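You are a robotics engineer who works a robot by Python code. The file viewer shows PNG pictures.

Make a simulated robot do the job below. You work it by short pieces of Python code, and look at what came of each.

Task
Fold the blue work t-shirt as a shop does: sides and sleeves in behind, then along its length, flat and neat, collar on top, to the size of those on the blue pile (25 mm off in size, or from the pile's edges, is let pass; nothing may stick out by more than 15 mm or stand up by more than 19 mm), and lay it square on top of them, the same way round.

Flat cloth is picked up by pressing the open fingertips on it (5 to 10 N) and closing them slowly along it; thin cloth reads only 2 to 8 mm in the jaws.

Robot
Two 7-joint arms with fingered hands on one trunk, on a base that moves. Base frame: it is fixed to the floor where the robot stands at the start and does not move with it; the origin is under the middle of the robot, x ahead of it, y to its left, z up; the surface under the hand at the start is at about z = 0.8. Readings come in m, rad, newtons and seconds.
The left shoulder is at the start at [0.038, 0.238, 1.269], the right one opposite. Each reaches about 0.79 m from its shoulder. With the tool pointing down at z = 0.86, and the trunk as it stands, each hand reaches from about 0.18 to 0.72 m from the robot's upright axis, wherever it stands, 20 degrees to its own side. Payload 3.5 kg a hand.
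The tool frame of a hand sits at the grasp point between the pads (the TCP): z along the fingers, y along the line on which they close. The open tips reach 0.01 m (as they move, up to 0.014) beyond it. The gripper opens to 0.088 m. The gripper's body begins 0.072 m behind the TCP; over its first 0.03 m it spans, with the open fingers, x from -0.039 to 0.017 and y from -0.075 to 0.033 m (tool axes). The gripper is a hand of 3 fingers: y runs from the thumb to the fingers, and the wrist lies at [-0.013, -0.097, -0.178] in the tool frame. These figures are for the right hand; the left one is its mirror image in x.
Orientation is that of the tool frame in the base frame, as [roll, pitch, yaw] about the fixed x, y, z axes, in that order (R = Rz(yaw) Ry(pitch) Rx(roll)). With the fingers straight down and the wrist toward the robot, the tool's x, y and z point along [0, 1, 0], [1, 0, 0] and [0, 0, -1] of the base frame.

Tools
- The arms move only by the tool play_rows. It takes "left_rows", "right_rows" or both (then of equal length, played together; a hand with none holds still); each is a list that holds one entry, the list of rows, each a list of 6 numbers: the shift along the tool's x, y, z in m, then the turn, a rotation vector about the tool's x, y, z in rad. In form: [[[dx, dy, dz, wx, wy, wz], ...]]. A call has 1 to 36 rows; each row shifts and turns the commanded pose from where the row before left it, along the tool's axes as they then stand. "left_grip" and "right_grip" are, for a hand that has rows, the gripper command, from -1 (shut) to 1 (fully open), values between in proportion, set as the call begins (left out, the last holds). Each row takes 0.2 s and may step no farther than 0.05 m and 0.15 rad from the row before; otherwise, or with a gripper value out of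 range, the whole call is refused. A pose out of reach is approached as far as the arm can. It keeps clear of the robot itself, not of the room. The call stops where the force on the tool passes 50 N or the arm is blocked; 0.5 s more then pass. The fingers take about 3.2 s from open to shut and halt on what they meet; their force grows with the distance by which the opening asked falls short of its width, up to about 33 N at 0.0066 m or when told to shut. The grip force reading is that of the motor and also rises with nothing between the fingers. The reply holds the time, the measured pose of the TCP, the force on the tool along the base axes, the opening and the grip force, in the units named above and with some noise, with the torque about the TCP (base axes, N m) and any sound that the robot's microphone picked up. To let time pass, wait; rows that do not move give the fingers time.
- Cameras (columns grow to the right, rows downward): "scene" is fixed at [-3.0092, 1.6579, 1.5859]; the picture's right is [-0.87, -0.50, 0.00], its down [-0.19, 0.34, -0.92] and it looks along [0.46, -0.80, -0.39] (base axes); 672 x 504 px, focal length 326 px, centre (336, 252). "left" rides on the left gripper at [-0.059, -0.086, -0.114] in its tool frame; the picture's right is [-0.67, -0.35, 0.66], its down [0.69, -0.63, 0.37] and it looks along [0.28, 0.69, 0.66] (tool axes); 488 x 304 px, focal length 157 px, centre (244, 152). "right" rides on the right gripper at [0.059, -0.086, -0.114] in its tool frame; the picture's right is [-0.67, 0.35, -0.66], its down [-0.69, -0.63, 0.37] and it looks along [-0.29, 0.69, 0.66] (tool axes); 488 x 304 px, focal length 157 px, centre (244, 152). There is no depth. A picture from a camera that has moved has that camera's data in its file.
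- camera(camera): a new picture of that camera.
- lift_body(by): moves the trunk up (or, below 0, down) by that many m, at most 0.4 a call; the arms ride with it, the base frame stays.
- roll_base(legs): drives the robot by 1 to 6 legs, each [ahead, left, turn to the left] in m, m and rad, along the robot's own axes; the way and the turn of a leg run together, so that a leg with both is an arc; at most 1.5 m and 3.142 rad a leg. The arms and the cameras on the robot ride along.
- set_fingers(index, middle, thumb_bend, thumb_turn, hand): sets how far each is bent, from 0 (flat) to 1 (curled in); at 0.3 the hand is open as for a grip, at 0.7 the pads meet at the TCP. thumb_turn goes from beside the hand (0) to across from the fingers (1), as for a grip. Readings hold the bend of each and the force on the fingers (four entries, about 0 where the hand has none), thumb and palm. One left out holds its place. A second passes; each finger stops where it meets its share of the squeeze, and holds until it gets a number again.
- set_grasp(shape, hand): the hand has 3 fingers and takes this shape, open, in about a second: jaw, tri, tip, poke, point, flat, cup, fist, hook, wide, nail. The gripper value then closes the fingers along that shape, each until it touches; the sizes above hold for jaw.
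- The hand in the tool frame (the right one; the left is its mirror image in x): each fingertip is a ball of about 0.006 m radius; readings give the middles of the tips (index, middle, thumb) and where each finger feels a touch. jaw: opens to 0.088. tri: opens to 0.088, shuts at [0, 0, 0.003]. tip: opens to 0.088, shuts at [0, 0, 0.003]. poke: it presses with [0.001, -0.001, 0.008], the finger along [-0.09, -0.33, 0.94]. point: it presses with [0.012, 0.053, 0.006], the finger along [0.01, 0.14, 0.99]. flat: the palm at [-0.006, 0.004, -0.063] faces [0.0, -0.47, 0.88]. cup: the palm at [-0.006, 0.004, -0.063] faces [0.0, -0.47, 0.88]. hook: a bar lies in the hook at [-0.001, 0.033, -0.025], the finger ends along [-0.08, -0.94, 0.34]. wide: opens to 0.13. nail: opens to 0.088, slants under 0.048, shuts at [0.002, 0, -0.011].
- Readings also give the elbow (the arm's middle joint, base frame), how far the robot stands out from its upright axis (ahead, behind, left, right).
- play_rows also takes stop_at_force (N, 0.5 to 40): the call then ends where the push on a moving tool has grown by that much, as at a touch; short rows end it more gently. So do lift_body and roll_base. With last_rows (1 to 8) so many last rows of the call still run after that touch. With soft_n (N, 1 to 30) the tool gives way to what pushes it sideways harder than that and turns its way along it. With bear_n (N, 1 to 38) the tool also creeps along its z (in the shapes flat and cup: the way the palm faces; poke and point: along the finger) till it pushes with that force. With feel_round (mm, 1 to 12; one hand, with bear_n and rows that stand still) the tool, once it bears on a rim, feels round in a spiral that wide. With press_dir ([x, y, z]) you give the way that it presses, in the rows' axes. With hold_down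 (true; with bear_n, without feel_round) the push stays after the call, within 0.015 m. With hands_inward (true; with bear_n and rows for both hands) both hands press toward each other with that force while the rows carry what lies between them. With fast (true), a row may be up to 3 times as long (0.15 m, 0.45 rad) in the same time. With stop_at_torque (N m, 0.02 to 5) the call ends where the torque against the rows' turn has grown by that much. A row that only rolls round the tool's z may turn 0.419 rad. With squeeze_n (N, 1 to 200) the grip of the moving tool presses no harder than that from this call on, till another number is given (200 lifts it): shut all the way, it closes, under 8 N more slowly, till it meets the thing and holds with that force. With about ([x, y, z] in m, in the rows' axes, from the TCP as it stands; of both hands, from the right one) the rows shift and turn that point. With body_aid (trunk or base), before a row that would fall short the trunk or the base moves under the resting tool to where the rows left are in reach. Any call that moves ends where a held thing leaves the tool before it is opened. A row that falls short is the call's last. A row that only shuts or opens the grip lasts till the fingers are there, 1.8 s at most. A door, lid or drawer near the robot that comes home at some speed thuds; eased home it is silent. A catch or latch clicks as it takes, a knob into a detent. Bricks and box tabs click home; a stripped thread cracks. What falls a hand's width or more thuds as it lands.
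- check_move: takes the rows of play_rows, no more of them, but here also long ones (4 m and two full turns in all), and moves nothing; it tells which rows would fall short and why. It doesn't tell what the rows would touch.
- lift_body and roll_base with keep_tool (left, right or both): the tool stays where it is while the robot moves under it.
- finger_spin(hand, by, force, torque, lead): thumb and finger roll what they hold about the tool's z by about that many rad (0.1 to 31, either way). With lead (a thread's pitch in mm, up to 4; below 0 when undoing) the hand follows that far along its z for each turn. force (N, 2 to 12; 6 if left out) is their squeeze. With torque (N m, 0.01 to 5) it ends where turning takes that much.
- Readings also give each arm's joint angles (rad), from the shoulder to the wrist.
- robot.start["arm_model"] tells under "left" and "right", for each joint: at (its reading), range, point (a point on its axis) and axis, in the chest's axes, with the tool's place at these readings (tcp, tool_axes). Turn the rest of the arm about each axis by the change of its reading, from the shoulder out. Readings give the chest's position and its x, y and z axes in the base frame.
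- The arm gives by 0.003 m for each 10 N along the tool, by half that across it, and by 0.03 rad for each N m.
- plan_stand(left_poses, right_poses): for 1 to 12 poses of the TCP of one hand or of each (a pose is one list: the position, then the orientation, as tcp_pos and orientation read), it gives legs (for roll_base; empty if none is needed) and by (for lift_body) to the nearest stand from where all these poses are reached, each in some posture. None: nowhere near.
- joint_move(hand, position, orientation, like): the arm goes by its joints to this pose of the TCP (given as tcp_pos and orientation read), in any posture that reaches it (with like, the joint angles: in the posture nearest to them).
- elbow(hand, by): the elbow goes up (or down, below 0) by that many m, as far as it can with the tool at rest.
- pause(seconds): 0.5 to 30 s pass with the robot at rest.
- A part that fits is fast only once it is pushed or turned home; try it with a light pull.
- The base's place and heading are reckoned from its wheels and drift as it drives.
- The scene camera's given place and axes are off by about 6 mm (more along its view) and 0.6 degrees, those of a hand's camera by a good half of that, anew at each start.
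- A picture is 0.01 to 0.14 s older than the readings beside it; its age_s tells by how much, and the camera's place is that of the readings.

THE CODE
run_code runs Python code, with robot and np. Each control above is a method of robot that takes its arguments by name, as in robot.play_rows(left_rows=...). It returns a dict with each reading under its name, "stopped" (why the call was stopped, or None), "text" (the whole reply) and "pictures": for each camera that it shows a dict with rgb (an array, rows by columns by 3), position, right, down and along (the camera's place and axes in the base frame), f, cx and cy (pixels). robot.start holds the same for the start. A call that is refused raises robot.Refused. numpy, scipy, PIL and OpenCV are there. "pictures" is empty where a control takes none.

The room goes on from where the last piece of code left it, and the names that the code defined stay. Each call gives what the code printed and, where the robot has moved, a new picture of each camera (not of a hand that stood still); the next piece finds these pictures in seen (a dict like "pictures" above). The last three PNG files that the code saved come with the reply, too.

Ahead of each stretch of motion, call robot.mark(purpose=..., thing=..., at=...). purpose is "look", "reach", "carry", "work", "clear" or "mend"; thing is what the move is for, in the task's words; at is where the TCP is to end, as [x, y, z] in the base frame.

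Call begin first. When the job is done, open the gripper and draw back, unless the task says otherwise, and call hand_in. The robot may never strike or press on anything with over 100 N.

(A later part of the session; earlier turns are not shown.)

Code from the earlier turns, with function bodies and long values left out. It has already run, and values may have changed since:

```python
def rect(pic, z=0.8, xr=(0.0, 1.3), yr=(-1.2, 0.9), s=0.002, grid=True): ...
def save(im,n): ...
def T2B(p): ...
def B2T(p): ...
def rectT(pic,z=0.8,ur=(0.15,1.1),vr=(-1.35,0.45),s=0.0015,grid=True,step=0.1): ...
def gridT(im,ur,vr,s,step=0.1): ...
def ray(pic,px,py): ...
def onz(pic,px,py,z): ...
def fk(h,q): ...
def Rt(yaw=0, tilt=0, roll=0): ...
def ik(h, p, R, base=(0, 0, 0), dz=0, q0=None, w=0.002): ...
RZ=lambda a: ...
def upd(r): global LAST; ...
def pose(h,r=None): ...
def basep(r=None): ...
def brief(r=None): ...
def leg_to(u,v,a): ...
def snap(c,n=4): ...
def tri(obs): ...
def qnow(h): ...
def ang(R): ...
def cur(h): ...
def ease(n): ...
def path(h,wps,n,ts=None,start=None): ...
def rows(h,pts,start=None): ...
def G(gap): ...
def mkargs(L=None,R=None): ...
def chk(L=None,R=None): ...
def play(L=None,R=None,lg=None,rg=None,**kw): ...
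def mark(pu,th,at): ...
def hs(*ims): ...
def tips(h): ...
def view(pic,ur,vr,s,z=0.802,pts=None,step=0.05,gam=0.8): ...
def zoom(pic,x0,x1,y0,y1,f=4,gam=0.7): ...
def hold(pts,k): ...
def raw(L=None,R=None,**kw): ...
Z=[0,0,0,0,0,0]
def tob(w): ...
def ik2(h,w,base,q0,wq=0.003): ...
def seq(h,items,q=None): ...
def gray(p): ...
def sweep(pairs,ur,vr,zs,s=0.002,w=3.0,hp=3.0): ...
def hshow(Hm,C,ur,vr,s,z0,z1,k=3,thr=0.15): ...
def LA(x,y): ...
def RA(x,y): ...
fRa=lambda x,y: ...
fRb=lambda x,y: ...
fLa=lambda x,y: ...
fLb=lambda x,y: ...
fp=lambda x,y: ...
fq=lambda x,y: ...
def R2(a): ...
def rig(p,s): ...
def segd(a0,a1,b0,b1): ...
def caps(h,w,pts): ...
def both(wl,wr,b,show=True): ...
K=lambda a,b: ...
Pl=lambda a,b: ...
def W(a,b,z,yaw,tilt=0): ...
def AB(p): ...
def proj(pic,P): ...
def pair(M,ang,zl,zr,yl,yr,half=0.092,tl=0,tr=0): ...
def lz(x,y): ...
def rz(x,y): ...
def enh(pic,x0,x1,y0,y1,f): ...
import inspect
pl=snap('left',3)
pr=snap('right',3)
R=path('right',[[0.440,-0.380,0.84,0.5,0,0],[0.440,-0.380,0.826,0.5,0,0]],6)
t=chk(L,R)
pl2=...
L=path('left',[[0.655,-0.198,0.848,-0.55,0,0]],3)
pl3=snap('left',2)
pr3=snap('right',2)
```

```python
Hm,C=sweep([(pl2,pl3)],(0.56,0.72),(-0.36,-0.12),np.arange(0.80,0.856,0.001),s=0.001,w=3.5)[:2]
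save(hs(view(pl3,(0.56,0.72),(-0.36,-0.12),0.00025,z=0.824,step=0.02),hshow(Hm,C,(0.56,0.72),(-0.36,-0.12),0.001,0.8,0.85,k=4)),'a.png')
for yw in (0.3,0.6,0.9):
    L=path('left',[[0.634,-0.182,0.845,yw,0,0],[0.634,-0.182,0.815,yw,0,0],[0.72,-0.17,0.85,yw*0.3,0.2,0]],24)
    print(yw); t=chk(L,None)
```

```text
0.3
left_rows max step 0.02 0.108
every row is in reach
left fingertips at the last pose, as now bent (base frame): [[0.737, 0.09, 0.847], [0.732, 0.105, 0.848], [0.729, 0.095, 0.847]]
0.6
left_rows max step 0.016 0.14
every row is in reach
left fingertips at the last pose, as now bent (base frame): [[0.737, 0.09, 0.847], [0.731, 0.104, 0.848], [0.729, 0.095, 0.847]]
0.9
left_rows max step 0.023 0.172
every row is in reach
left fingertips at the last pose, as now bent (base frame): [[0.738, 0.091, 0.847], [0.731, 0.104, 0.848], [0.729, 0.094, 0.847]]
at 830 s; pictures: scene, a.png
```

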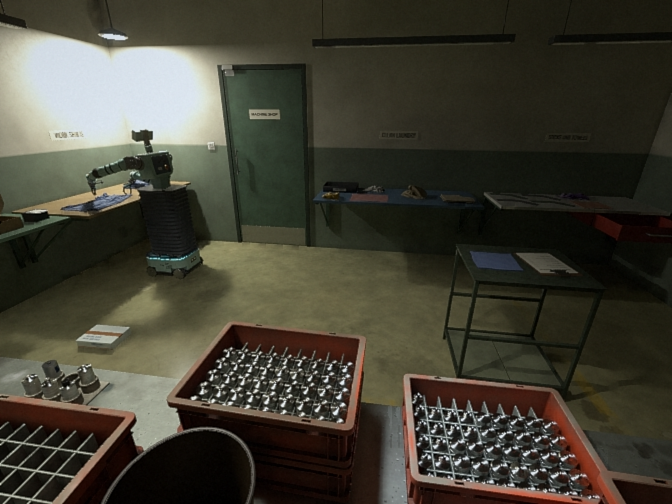

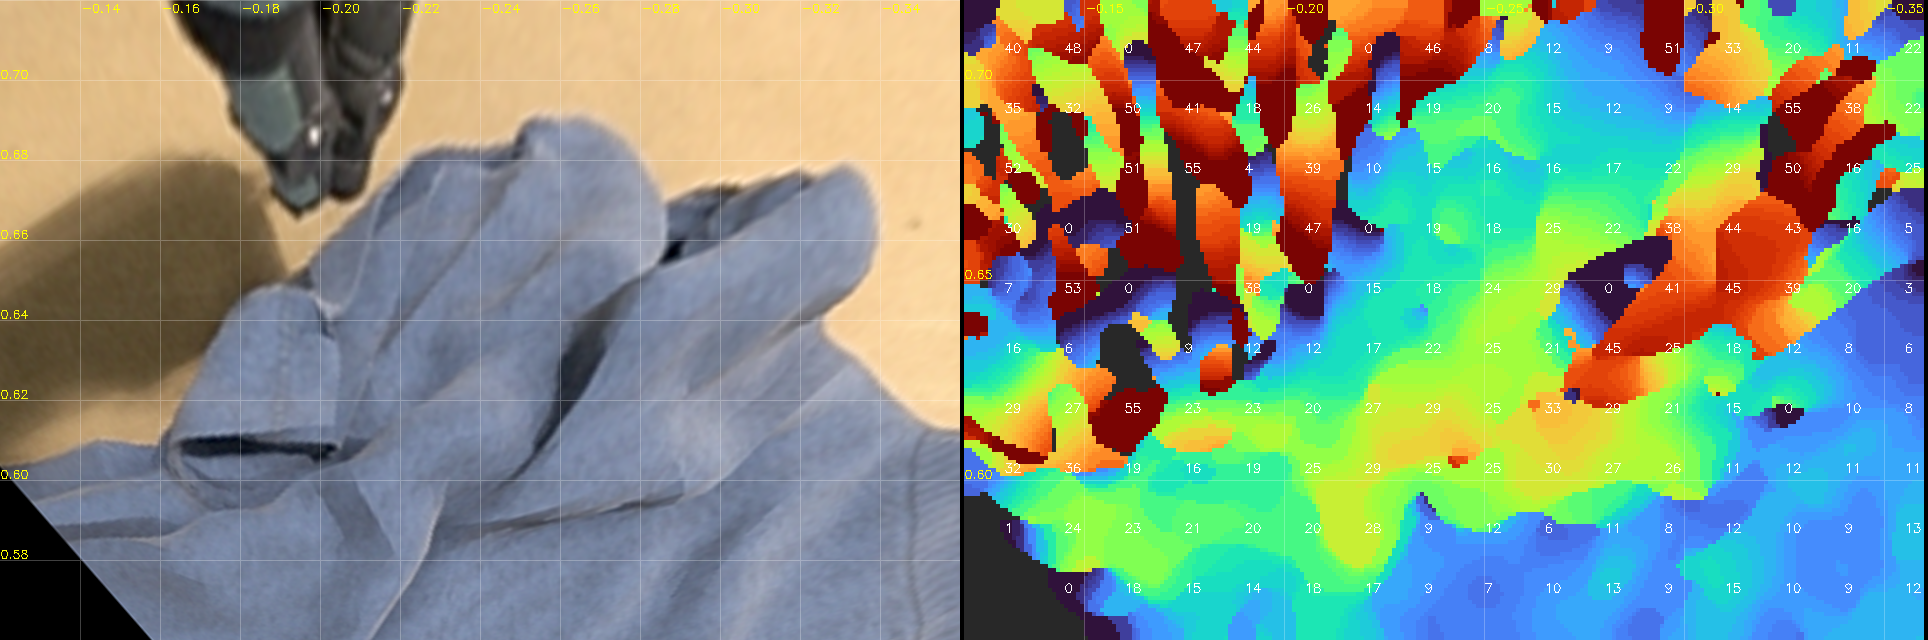

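```python
mark('mend','far sleeve of the blue work t-shirt',[0.634,-0.182,0.817])
L=path('left',[[0.640,-0.186,0.856,0.1,0,0],[0.635,-0.182,0.846,0.5,0,0],[0.635,-0.182,0.8195,0.5,0,0]],14)
t=chk(L,None)
if 'short' not in t:
    play(L,None,lg=0.038)
    pl1=snap('left',1)
    raw([[0,0,.001,0,0,0]]+[Z]*3,None,bear_n=4.5)
    raw([Z]*8,None,left_grip=-1,squeeze_n=14,bear_n=4.5)
    pl2=snap('left',1)
    save(hs(zoom(pl1,180,420,80,304,4,0.8),zoom(pl2,180,420,80,304,4,0.8)),'a.png')
```

```text
left_rows max step 0.01 0.154
every row is in reach
left fingertips at the last pose, as now bent (base frame): [[0.663, 0.05, 0.817], [0.653, 0.062, 0.817], [0.654, 0.052, 0.818]]
Traceback (most recent call last):
  File "code200", line 5, in <module>
    play(L,None,lg=0.038)
    ~~~~^^^^^^^^^^^^^^^^^
  File "code8", line 38, in play
    r=upd(robot.play_rows(**a,**kw)); brief(); return r
          ~~~~~~~~~~~~~~~^^^^^^^^^^
Refused: row 9 steps farther than a row can; nothing moved
at 832 s; pictures: scene
```

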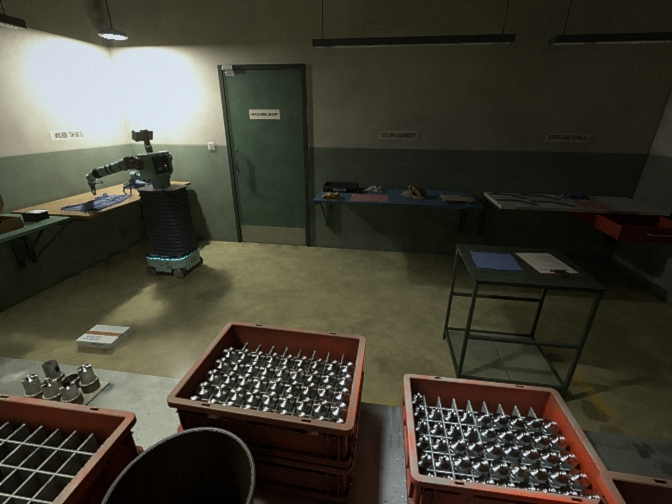

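```python
L=path('left',[[0.640,-0.186,0.856,0.1,0,0],[0.635,-0.182,0.846,0.5,0,0],[0.635,-0.182,0.8195,0.5,0,0]],16)
t=chk(L,None)
if 'short' not in t:
    play(L,None,lg=0.038)
    pl1=snap('left',1)
    raw([[0,0,.001,0,0,0]]+[Z]*3,None,bear_n=4.5)
    raw([Z]*8,None,left_grip=-1,squeeze_n=14,bear_n=4.5)
    pl2=snap('left',1)
    save(hs(zoom(pl1,180,420,80,304,4,0.8),zoom(pl2,180,420,80,304,4,0.8)),'a.png')
```

```text
left_rows max step 0.009 0.138
every row is in reach
left fingertips at the last pose, as now bent (base frame): [[0.663, 0.05, 0.817], [0.653, 0.062, 0.817], [0.654, 0.052, 0.818]]
t 837.8 stopped None base [ 0.    -0.316 -0.005] chest z 1.1788
left [ 0.6355 -0.1823  0.8191] roll,tilt,yaw [ 0.    -0.002  0.497] F [-0.9  1.5 -0.1] gap 0.0377 gf 0.1 ff [0.0, 0.0, 0.0, 0.0, 0.0, 0.0] elb [ 0.345 -0.027  1.087] q [1.269, 0.501, -1.342, 1.107, 1.084, -1.449, 2.007]
right [ 0.4394 -0.3795  0.8261] roll,tilt,yaw [ 0.005 -0.006  0.501] F [ 0.2 -0.1  2. ] gap 0.0273 gf 0.0 ff [0.1, 0.0, 0.1, 0.1, 0.0, 0.0] elb [ 0.154 -0.607  0.897] q [0.375, 0.239, -0.489, 1.974, 0.766, -1.716, 0.731]
t 838.9 stopped None base [ 0.    -0.316 -0.005] chest z 1.1789
left [ 0.6351 -0.183   0.814 ] roll,tilt,yaw [-0.002 -0.004  0.496] F [ 0.1 -0.4  1.7] gap 0.0377 gf 0.1 ff [0.0, 0.0, 0.0, 0.0, 0.1, 0.1] elb [ 0.344 -0.028  1.084] q [1.262, 0.49, -1.344, 1.091, 1.073, -1.435, 2.002]
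right [ 0.4392 -0.3795  0.8263] roll,tilt,yaw [ 0.005 -0.006  0.501] F [ 0.2 -0.1  2. ] gap 0.0273 gf 0.0 ff [0.0, 0.0, 0.0, 0.1, 0.0, 0.1] elb [ 0.154 -0.607  0.897] q [0.375, 0.239, -0.489, 1.974, 0.766, -1.716, 0.731]
t 842.4 stopped None base [ 0.001 -0.317 -0.005] chest z 1.1788
left [ 0.6348 -0.1838  0.814 ] roll,tilt,yaw [-0.002 -0.004  0.496] F [-1.7 -1.3  4. ] gap 0.0 gf 14.2 ff [0.0, 0.0, 0.1, 0.0, 0.0, 0.0] elb [ 0.344 -0.028  1.084] q [1.262, 0.49, -1.342, 1.091, 1.072, -1.435, 2.002]
right [ 0.4393 -0.3799  0.8263] roll,tilt,yaw [ 0.005 -0.006  0.501] F [0.4 0.2 2.1] gap 0.0273 gf 0.1 ff [0.0, 0.0, 0.1, 0.1, 0.0, 0.0] elb [ 0.154 -0.607  0.897] q [0.375, 0.239, -0.489, 1.974, 0.768, -1.716, 0.731]
at 843 s; pictures: scene, left, a.png
```

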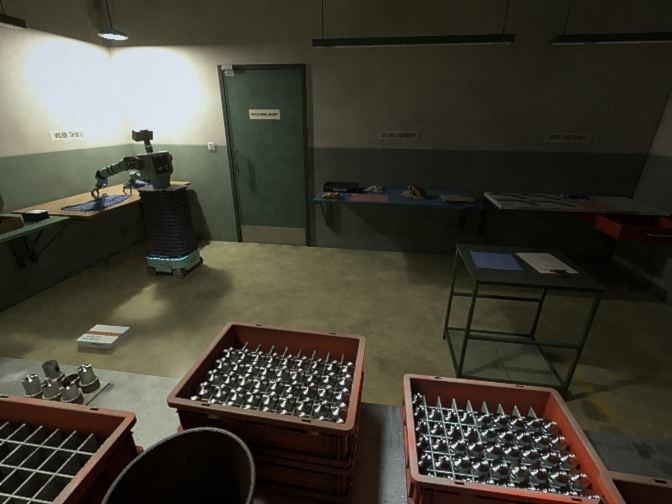

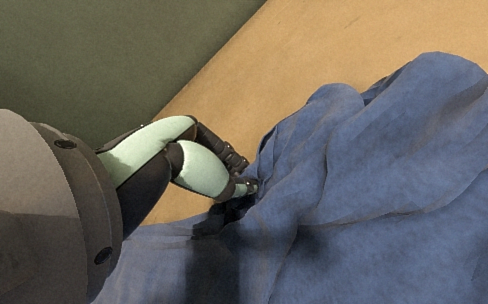

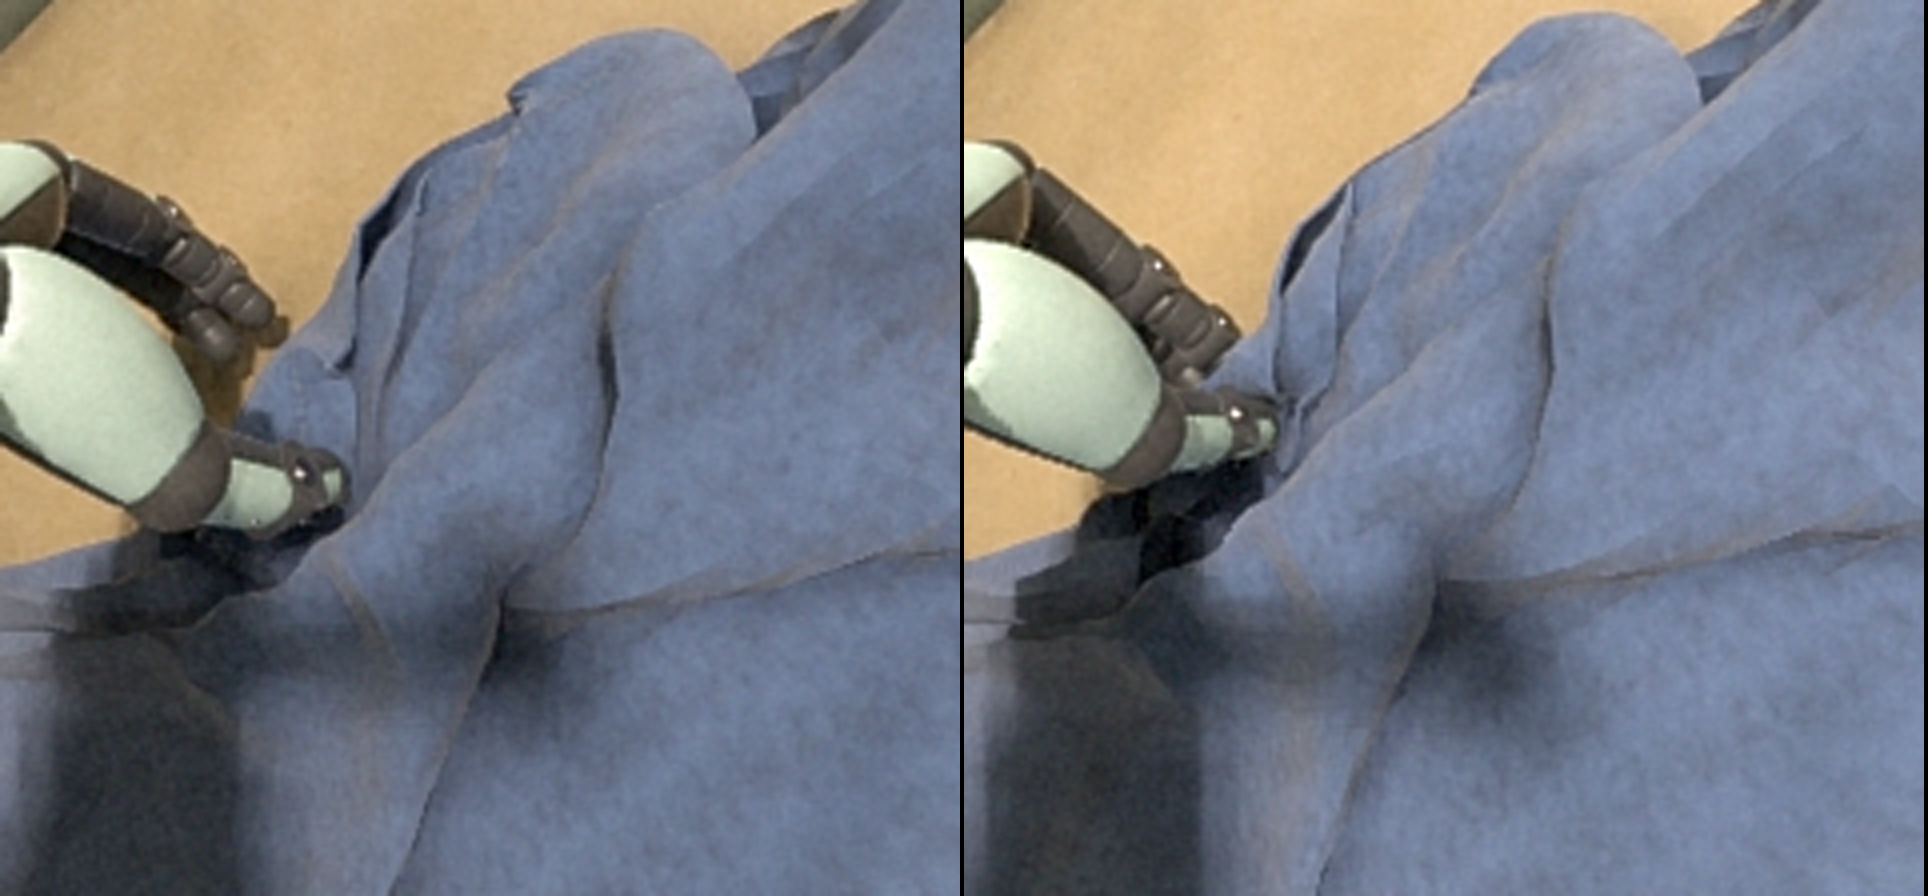

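```python
L=path('left',[[0.645,-0.183,0.835,0.45,0,0],[0.675,-0.183,0.850,0.25,0.03,0]],6)
play(L,None)
pl3=snap('left',1); pr3=snap('right',1)
save(hs(zoom(pl3,180,440,60,304,4,0.8),zoom(pr3,190,330,0,130,6,0.8)),'a.png')
```

```text
t 844.4 stopped None base [ 0.    -0.316 -0.005] chest z 1.1788
left [ 0.6754 -0.1818  0.8477] roll,tilt,yaw [0.002 0.039 0.253] F [-2.9  1.5 -2.5] gap 0.0 gf 14.2 ff [0.1, 0.0, 0.0, 0.0, 0.0, 0.1] elb [ 0.35  -0.027  1.102] q [1.312, 0.515, -1.318, 1.011, 1.047, -1.206, 1.625]
right [ 0.4395 -0.3794  0.8262] roll,tilt,yaw [ 0.005 -0.006  0.501] F [0.3 0.2 2. ] gap 0.0273 gf 0.1 ff [0.0, 0.0, 0.1, 0.1, 0.0, 0.0] elb [ 0.154 -0.607  0.897] q [0.374, 0.239, -0.489, 1.976, 0.766, -1.717, 0.731]
at 844 s; pictures: scene, left, a.png
```

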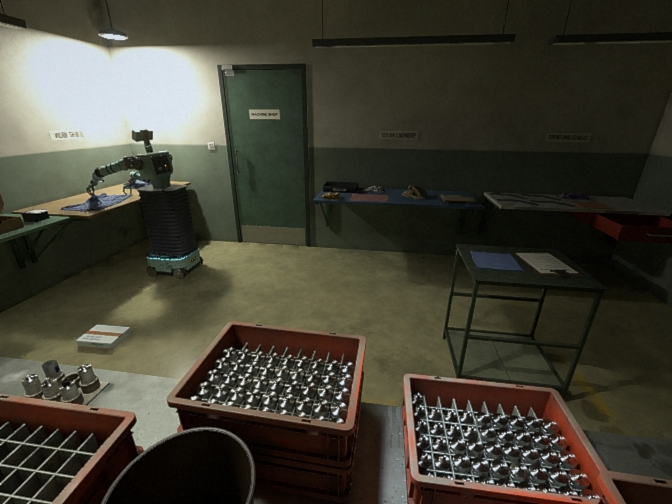

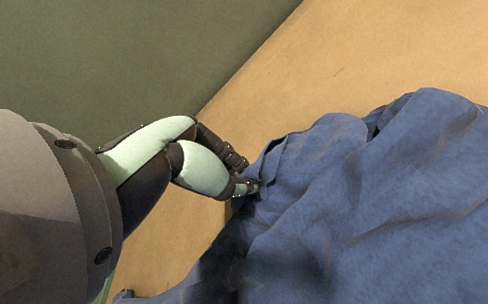

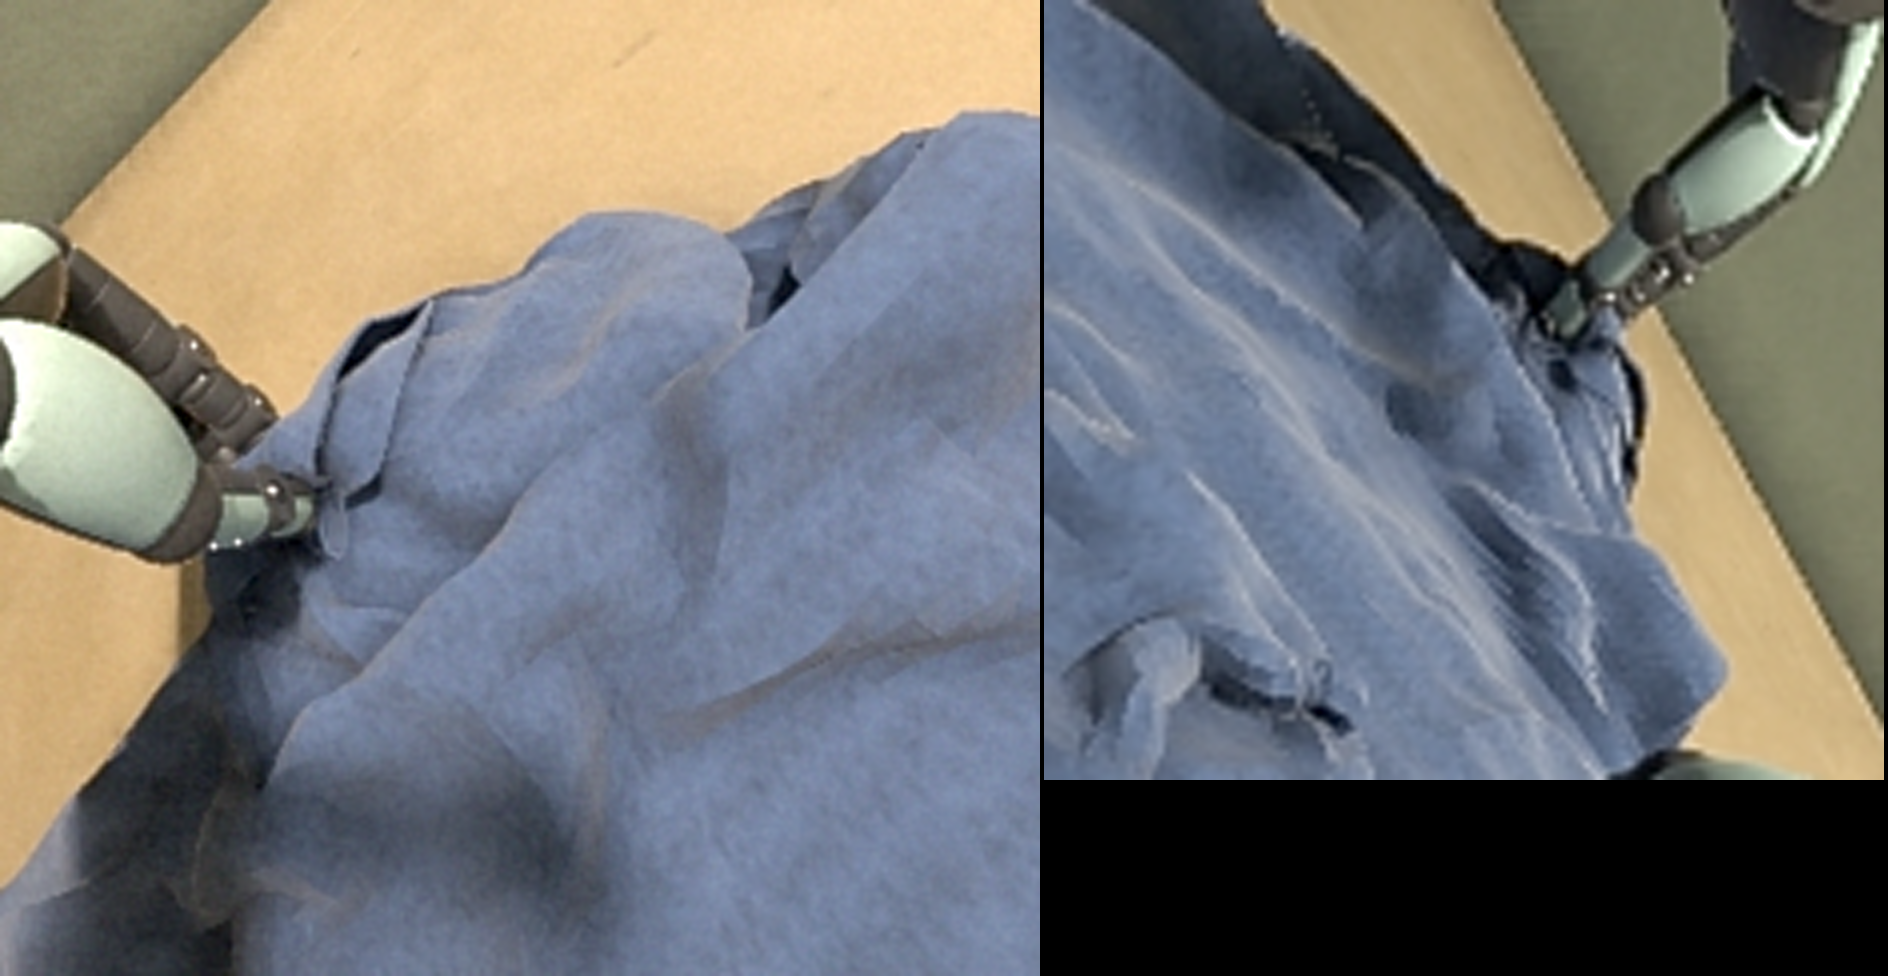

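```python
mark('mend','top part of the blue work t-shirt',[0.335,-0.375,0.814])
R=path('right',[[0.440,-0.380,0.8165,0.5,0,0]],2)
play(None,R)
raw(None,[[0,0,.001,0,0,0]]+[Z]*3,bear_n=5)
c=cur('right'); print(c)
R=path('right',[[0.385,-0.383,c[2],0.33,0,0],[0.335,-0.378,c[2],0.17,0,0]],12)
t=chk(None,R)
if 'short' not in t:
    play(None,R,bear_n=5)
pl3=snap('left',1); pr3=snap('right',1)
save(hs(zoom(pl3,0,488,0,304,2,0.8),zoom(pr3,0,488,0,304,2,0.8)),'a.png')
save(hs(view(pl3,(0.22,0.85),(-0.55,0.32),0.001,z=0.812),view(pr3,(0.22,0.85),(-0.55,0.32),0.001,z=0.812)),'b.png')
```

```text
t 845.3 stopped None base [ 0.    -0.316 -0.005] chest z 1.1788
left [ 0.6753 -0.1818  0.8478] roll,tilt,yaw [0.002 0.039 0.255] F [-2.9  1.5 -2.5] gap 0.0 gf 14.4 ff [0.1, 0.1, 0.1, 0.0, 0.0, 0.0] elb [ 0.35  -0.027  1.102] q [1.312, 0.515, -1.318, 1.012, 1.047, -1.206, 1.627]
right [ 0.4395 -0.3806  0.8168] roll,tilt,yaw [0.002 0.002 0.501] F [1.3 1.3 4.6] gap 0.027 gf 0.0 ff [0.0, 0.1, 0.0, 0.0, 0.0, 0.0] elb [ 0.15  -0.609  0.896] q [0.36, 0.25, -0.501, 1.96, 0.738, -1.663, 0.71]
t 846.6 stopped None base [ 0.    -0.316 -0.005] chest z 1.1788
left [ 0.6753 -0.1819  0.8477] roll,tilt,yaw [0.002 0.039 0.255] F [-2.9  1.5 -2.5] gap 0.0 gf 13.9 ff [0.1, 0.0, 0.1, 0.0, 0.0, 0.1] elb [ 0.35  -0.027  1.101] q [1.312, 0.515, -1.318, 1.012, 1.047, -1.206, 1.627]
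right [ 0.44   -0.3808  0.8156] roll,tilt,yaw [0.002 0.002 0.501] F [1.2 0.4 3.1] gap 0.0186 gf 2.5 ff [0.1, 0.0, 0.0, 0.0, 0.1, 0.0] elb [ 0.15  -0.61   0.896] q [0.36, 0.25, -0.501, 1.957, 0.735, -1.656, 0.707]
[ 0.43999713 -0.38081158  0.8156      0.50091733  0.00159265  0.002     ]
right_rows max step 0.012 0.038
every row is in reach
right fingertips at the last pose, as now bent (base frame): [[0.454, -0.224, 0.812], [0.462, -0.235, 0.813], [0.436, -0.24, 0.813]]
t 849.8 stopped None base [ 0.    -0.316 -0.005] chest z 1.1788
left [ 0.6751 -0.1819  0.8476] roll,tilt,yaw [0.    0.039 0.255] F [-3.6  1.  -2.6] gap 0.0 gf 14.1 ff [0.0, 0.0, 0.0, 0.0, 0.0, 0.0] elb [ 0.35  -0.027  1.101] q [1.312, 0.513, -1.318, 1.007, 1.047, -1.204, 1.623]
right [ 0.3349 -0.3772  0.8134] roll,tilt,yaw [-0.002  0.002  0.166] F [5.  0.2 4.7] gap 0.0133 gf 0.7 ff [0.0, 0.0, 0.0, 0.1, 0.1, 0.0] elb [ 0.038 -0.573  0.874] q [0.014, 0.112, -0.674, 2.241, 0.3, -1.843, 1.035]
at 850 s; pictures: scene, right, a.png, b.png
```

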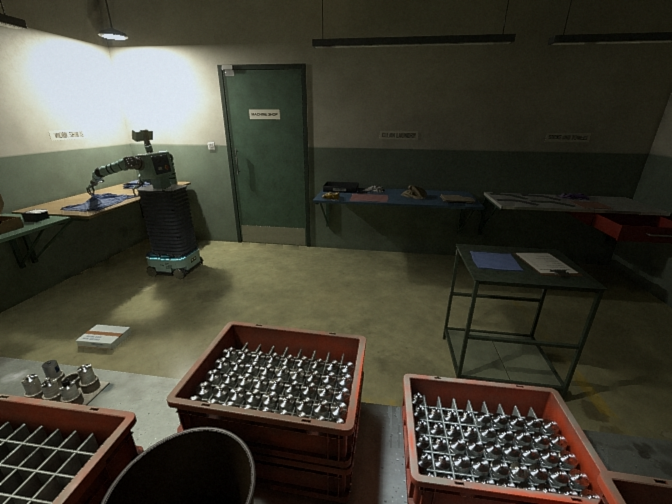

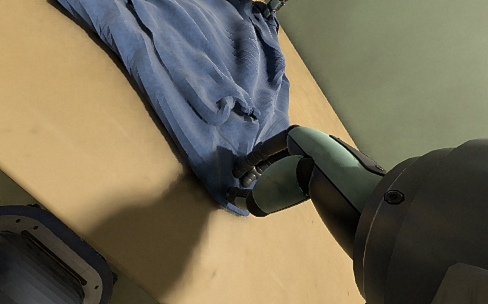

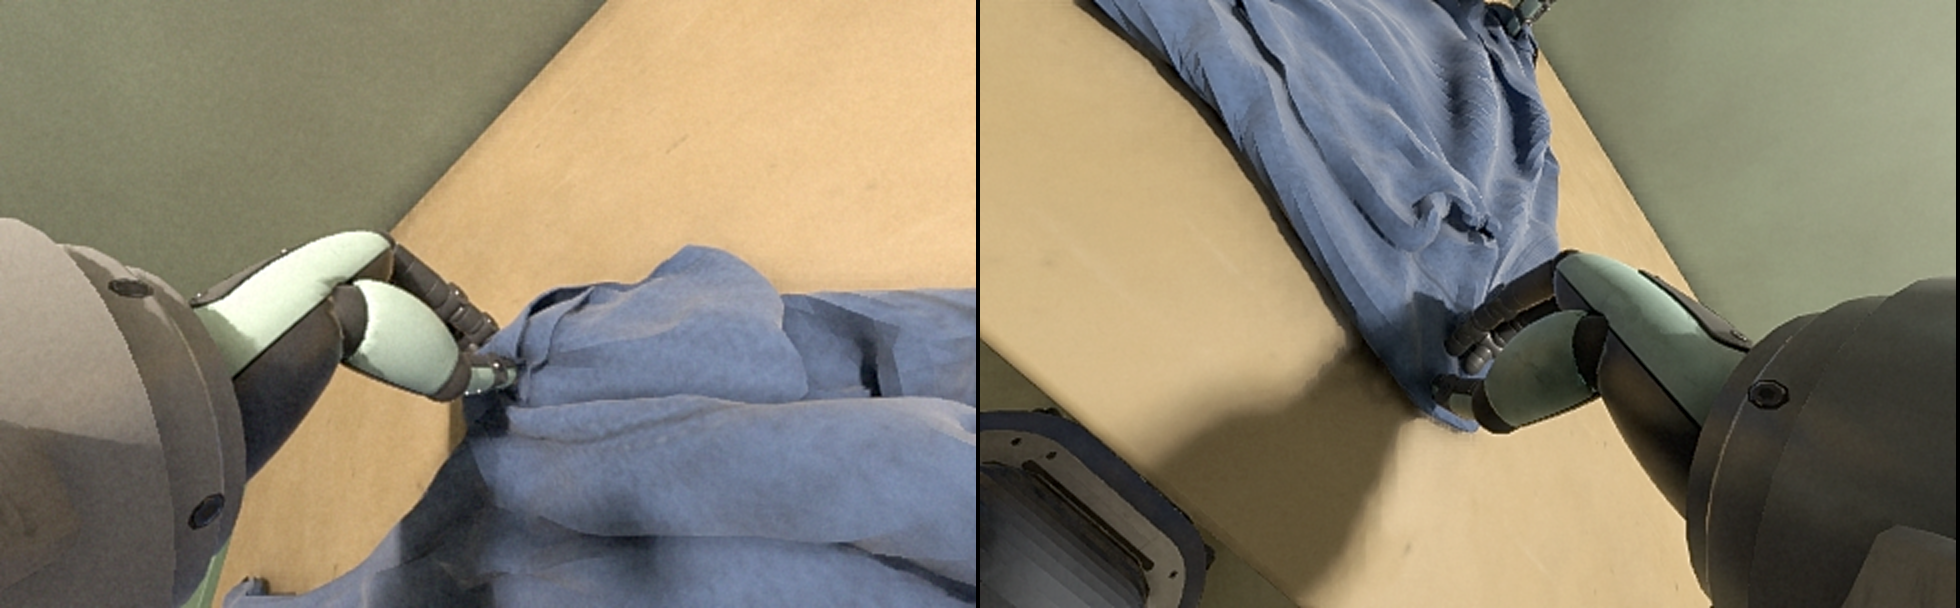

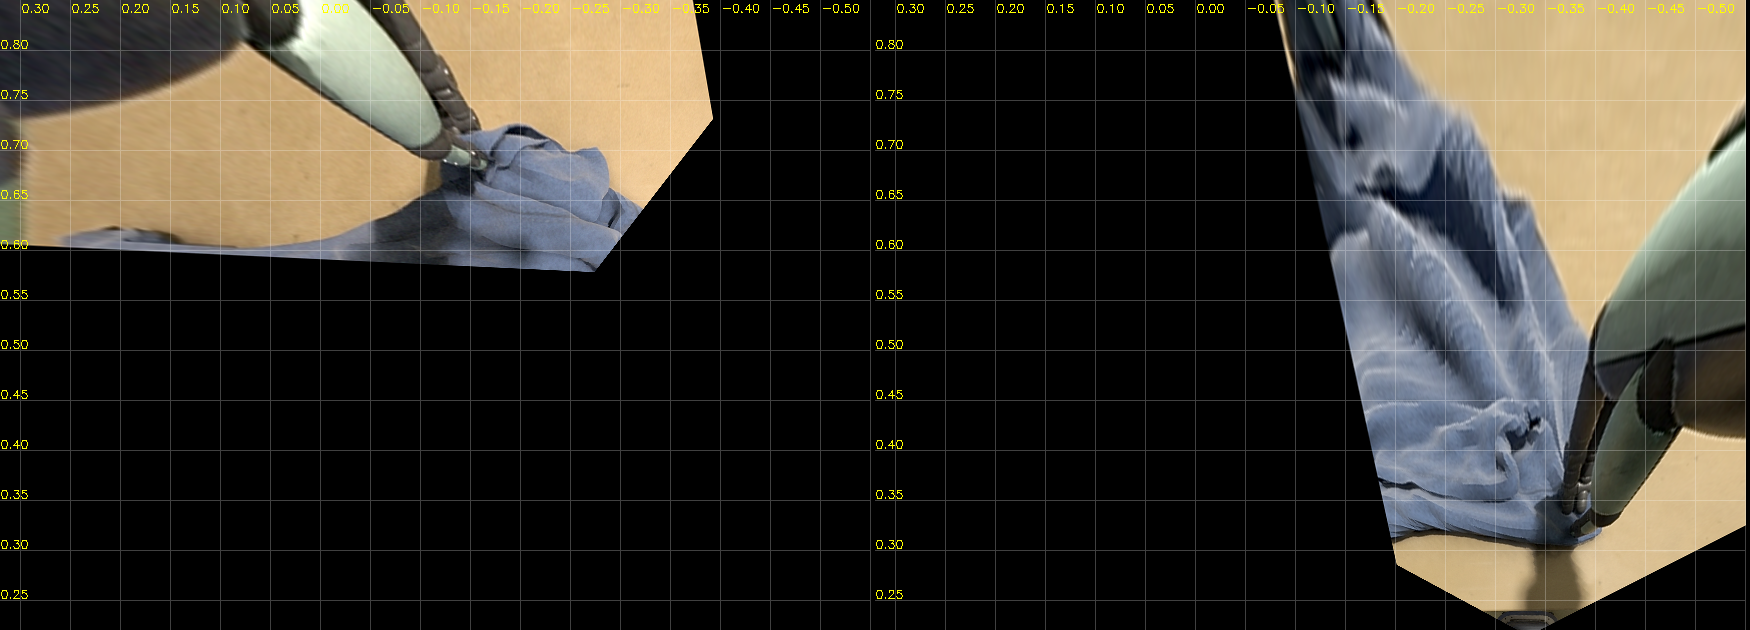

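```python
mark('mend','far sleeve of the blue work t-shirt',[0.70,-0.25,0.89])
L=path('left',[[0.670,-0.168,0.824,0.2,0.03,0]],4)
play(L,None)
raw([Z]*3,None,left_grip=G(0.02))
L=path('left',[[0.70,-0.162,0.820,0.15,0.08,0],[0.718,-0.160,0.826,0.1,0.15,0],[0.715,-0.19,0.875,0.0,0.15,0],[0.70,-0.245,0.89,-0.2,0.1,0]],14)
t=chk(L,None)
if 'short' not in t:
    play(L,None,lg=0.03)
pl3=snap('left',2); pr3=snap('right',1)
save(hs(zoom(pl3,0,488,0,304,2,0.8),zoom(pr3,0,488,0,304,2,0.8)),'a.png')
save(hs(view(pl3,(0.5,0.8),(-0.45,-0.05),0.0004,z=0.818,step=0.02),zoom(pl3,240,488,100,304,3.6,0.8)),'b.png')
```

```text
t 851.1 stopped None base [ 0.    -0.316 -0.005] chest z 1.1788
left [ 0.6701 -0.1678  0.8239] roll,tilt,yaw [0.002 0.025 0.196] F [-1.9  0.3 -0.3] gap 0.0 gf 13.4 ff [0.1, 0.1, 0.0, 0.0, 0.1, 0.0] elb [ 0.344 -0.015  1.091] q [1.267, 0.538, -1.325, 1.005, 1.021, -1.105, 1.531]
right [ 0.3348 -0.3769  0.8134] roll,tilt,yaw [-0.002  0.002  0.166] F [ 4.6 -0.2  4.8] gap 0.0133 gf 0.4 ff [0.1, 0.0, 0.0, 0.0, 0.0, 0.0] elb [ 0.038 -0.572  0.874] q [0.014, 0.11, -0.674, 2.241, 0.3, -1.843, 1.035]
t 852.8 stopped None base [ 0.    -0.316 -0.005] chest z 1.1788
left [ 0.6701 -0.1678  0.824 ] roll,tilt,yaw [0.002 0.027 0.196] F [-1.2  0.9 -0.3] gap 0.0217 gf 0.2 ff [0.0, 0.0, 0.0, 0.0, 0.1, 0.1] elb [ 0.344 -0.015  1.091] q [1.267, 0.538, -1.325, 1.005, 1.021, -1.105, 1.532]
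right [ 0.3347 -0.3768  0.8133] roll,tilt,yaw [-0.002  0.002  0.166] F [ 4.  -0.   4.7] gap 0.0133 gf 0.9 ff [0.0, 0.0, 0.0, 0.1, 0.0, 0.1] elb [ 0.038 -0.572  0.874] q [0.014, 0.11, -0.674, 2.241, 0.3, -1.845, 1.035]
left_rows max step 0.021 0.055
every row is in reach
left fingertips at the last pose, as now bent (base frame): [[0.758, 0.017, 0.889], [0.756, 0.031, 0.889], [0.725, 0.016, 0.887]]
t 856.0 stopped None base [ 0.    -0.316 -0.005] chest z 1.1787
left [ 0.7003 -0.2448  0.8901] roll,tilt,yaw [-0.     0.102 -0.197] F [ 0.1 -0.1 -1.2] gap 0.031 gf 0.0 ff [0.0, 0.1, 0.0, 0.1, 0.0, 0.0] elb [ 0.359 -0.048  1.122] q [1.398, 0.466, -1.314, 0.906, 1.168, -0.88, 1.019]
right [ 0.3347 -0.3769  0.8133] roll,tilt,yaw [-0.002  0.002  0.166] F [4.2 0.2 4.8] gap 0.0133 gf 0.3 ff [0.1, 0.0, 0.0, 0.0, 0.0, 0.0] elb [ 0.037 -0.572  0.874] q [0.014, 0.11, -0.674, 2.241, 0.3, -1.845, 1.035]
at 856 s; pictures: scene, left, a.png, b.png
```

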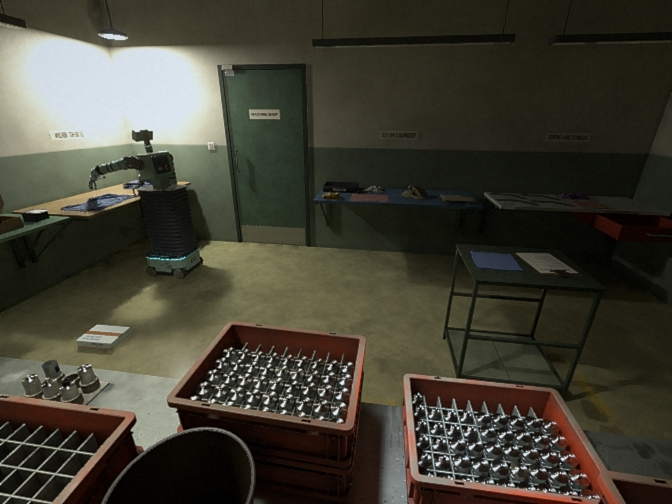

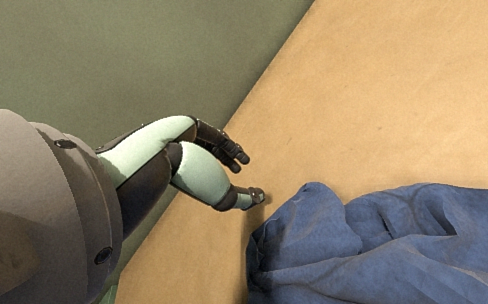

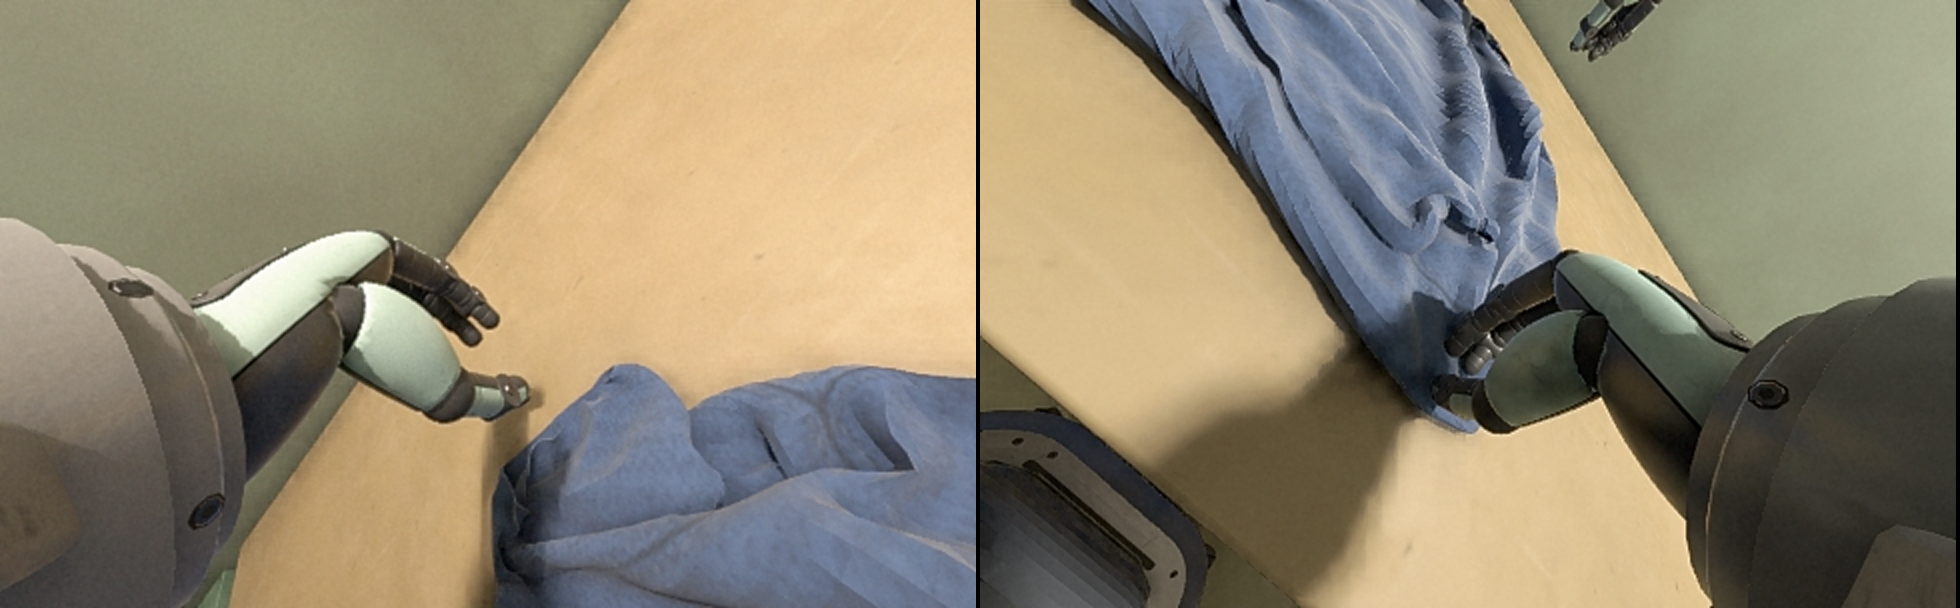

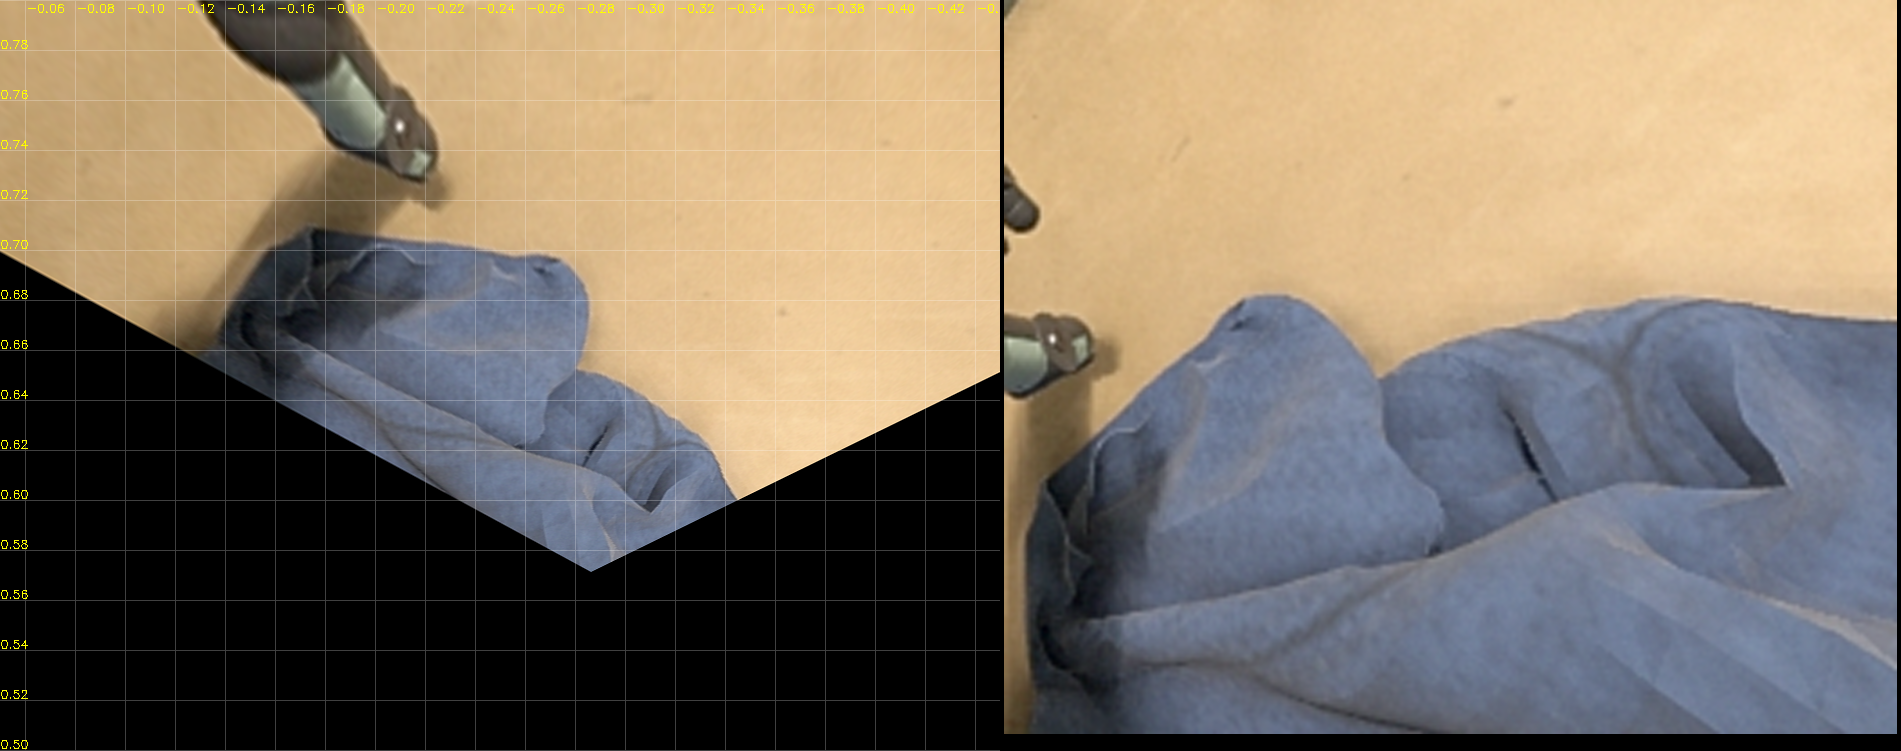

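```python
mark('mend','far shoulder of the blue work t-shirt',[0.638,-0.305,0.815])
L=path('left',[[0.665,-0.285,0.885,-0.4,0.05,0]],4)
play(L,None); pl4=snap('left',2)
L=path('left',[[0.640,-0.305,0.868,-0.53,0.0,0]],3)
play(L,None); pl5=snap('left',2)
ur,vr=(0.52,0.72),(-0.42,-0.18)
Hm,C=sweep([(pl4,pl5)],ur,vr,np.arange(0.80,0.856,0.001),s=0.001,w=3.5)[:2]
save(hs(view(pl5,ur,vr,0.00025,z=0.815,step=0.02),hshow(Hm,C,ur,vr,0.001,0.8,0.85,k=4)),'a.png')
save(hs(zoom(pl4,0,488,0,304,2,0.8),zoom(pl5,0,488,0,304,2,0.8)),'b.png')
```

```text
t 857.7 stopped None base [ 0.    -0.316 -0.005] chest z 1.1787
left [ 0.6649 -0.2843  0.8853] roll,tilt,yaw [-0.003  0.044 -0.405] F [-1.6  0.7 -1.7] gap 0.031 gf 0.0 ff [0.0, 0.0, 0.0, 0.0, 0.1, 0.0] elb [ 0.358 -0.048  1.119] q [1.388, 0.466, -1.299, 1.004, 1.285, -0.894, 0.831]
right [ 0.3347 -0.3769  0.8133] roll,tilt,yaw [-0.002  0.002  0.166] F [4.  0.2 4.7] gap 0.0133 gf 0.1 ff [0.0, 0.0, 0.0, 0.0, 0.0, 0.1] elb [ 0.037 -0.572  0.874] q [0.014, 0.11, -0.674, 2.241, 0.3, -1.845, 1.035]
t 858.7 stopped None base [ 0.    -0.316 -0.005] chest z 1.1792
left [ 0.6405 -0.3051  0.8675] roll,tilt,yaw [ 0.     0.004 -0.525] F [0.4 0.5 0.1] gap 0.031 gf 0.1 ff [0.0, 0.0, 0.0, 0.0, 0.0, 0.0] elb [ 0.357 -0.053  1.115] q [1.382, 0.445, -1.339, 1.026, 1.351, -0.871, 0.721]
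right [ 0.3346 -0.3769  0.8133] roll,tilt,yaw [-0.002  0.002  0.166] F [4.2 0.3 5. ] gap 0.0136 gf 0.5 ff [0.0, 0.1, 0.1, 0.1, 0.0, 0.1] elb [ 0.038 -0.572  0.874] q [0.014, 0.11, -0.675, 2.239, 0.3, -1.843, 1.037]
at 859 s; pictures: scene, left, a.png, b.png
```

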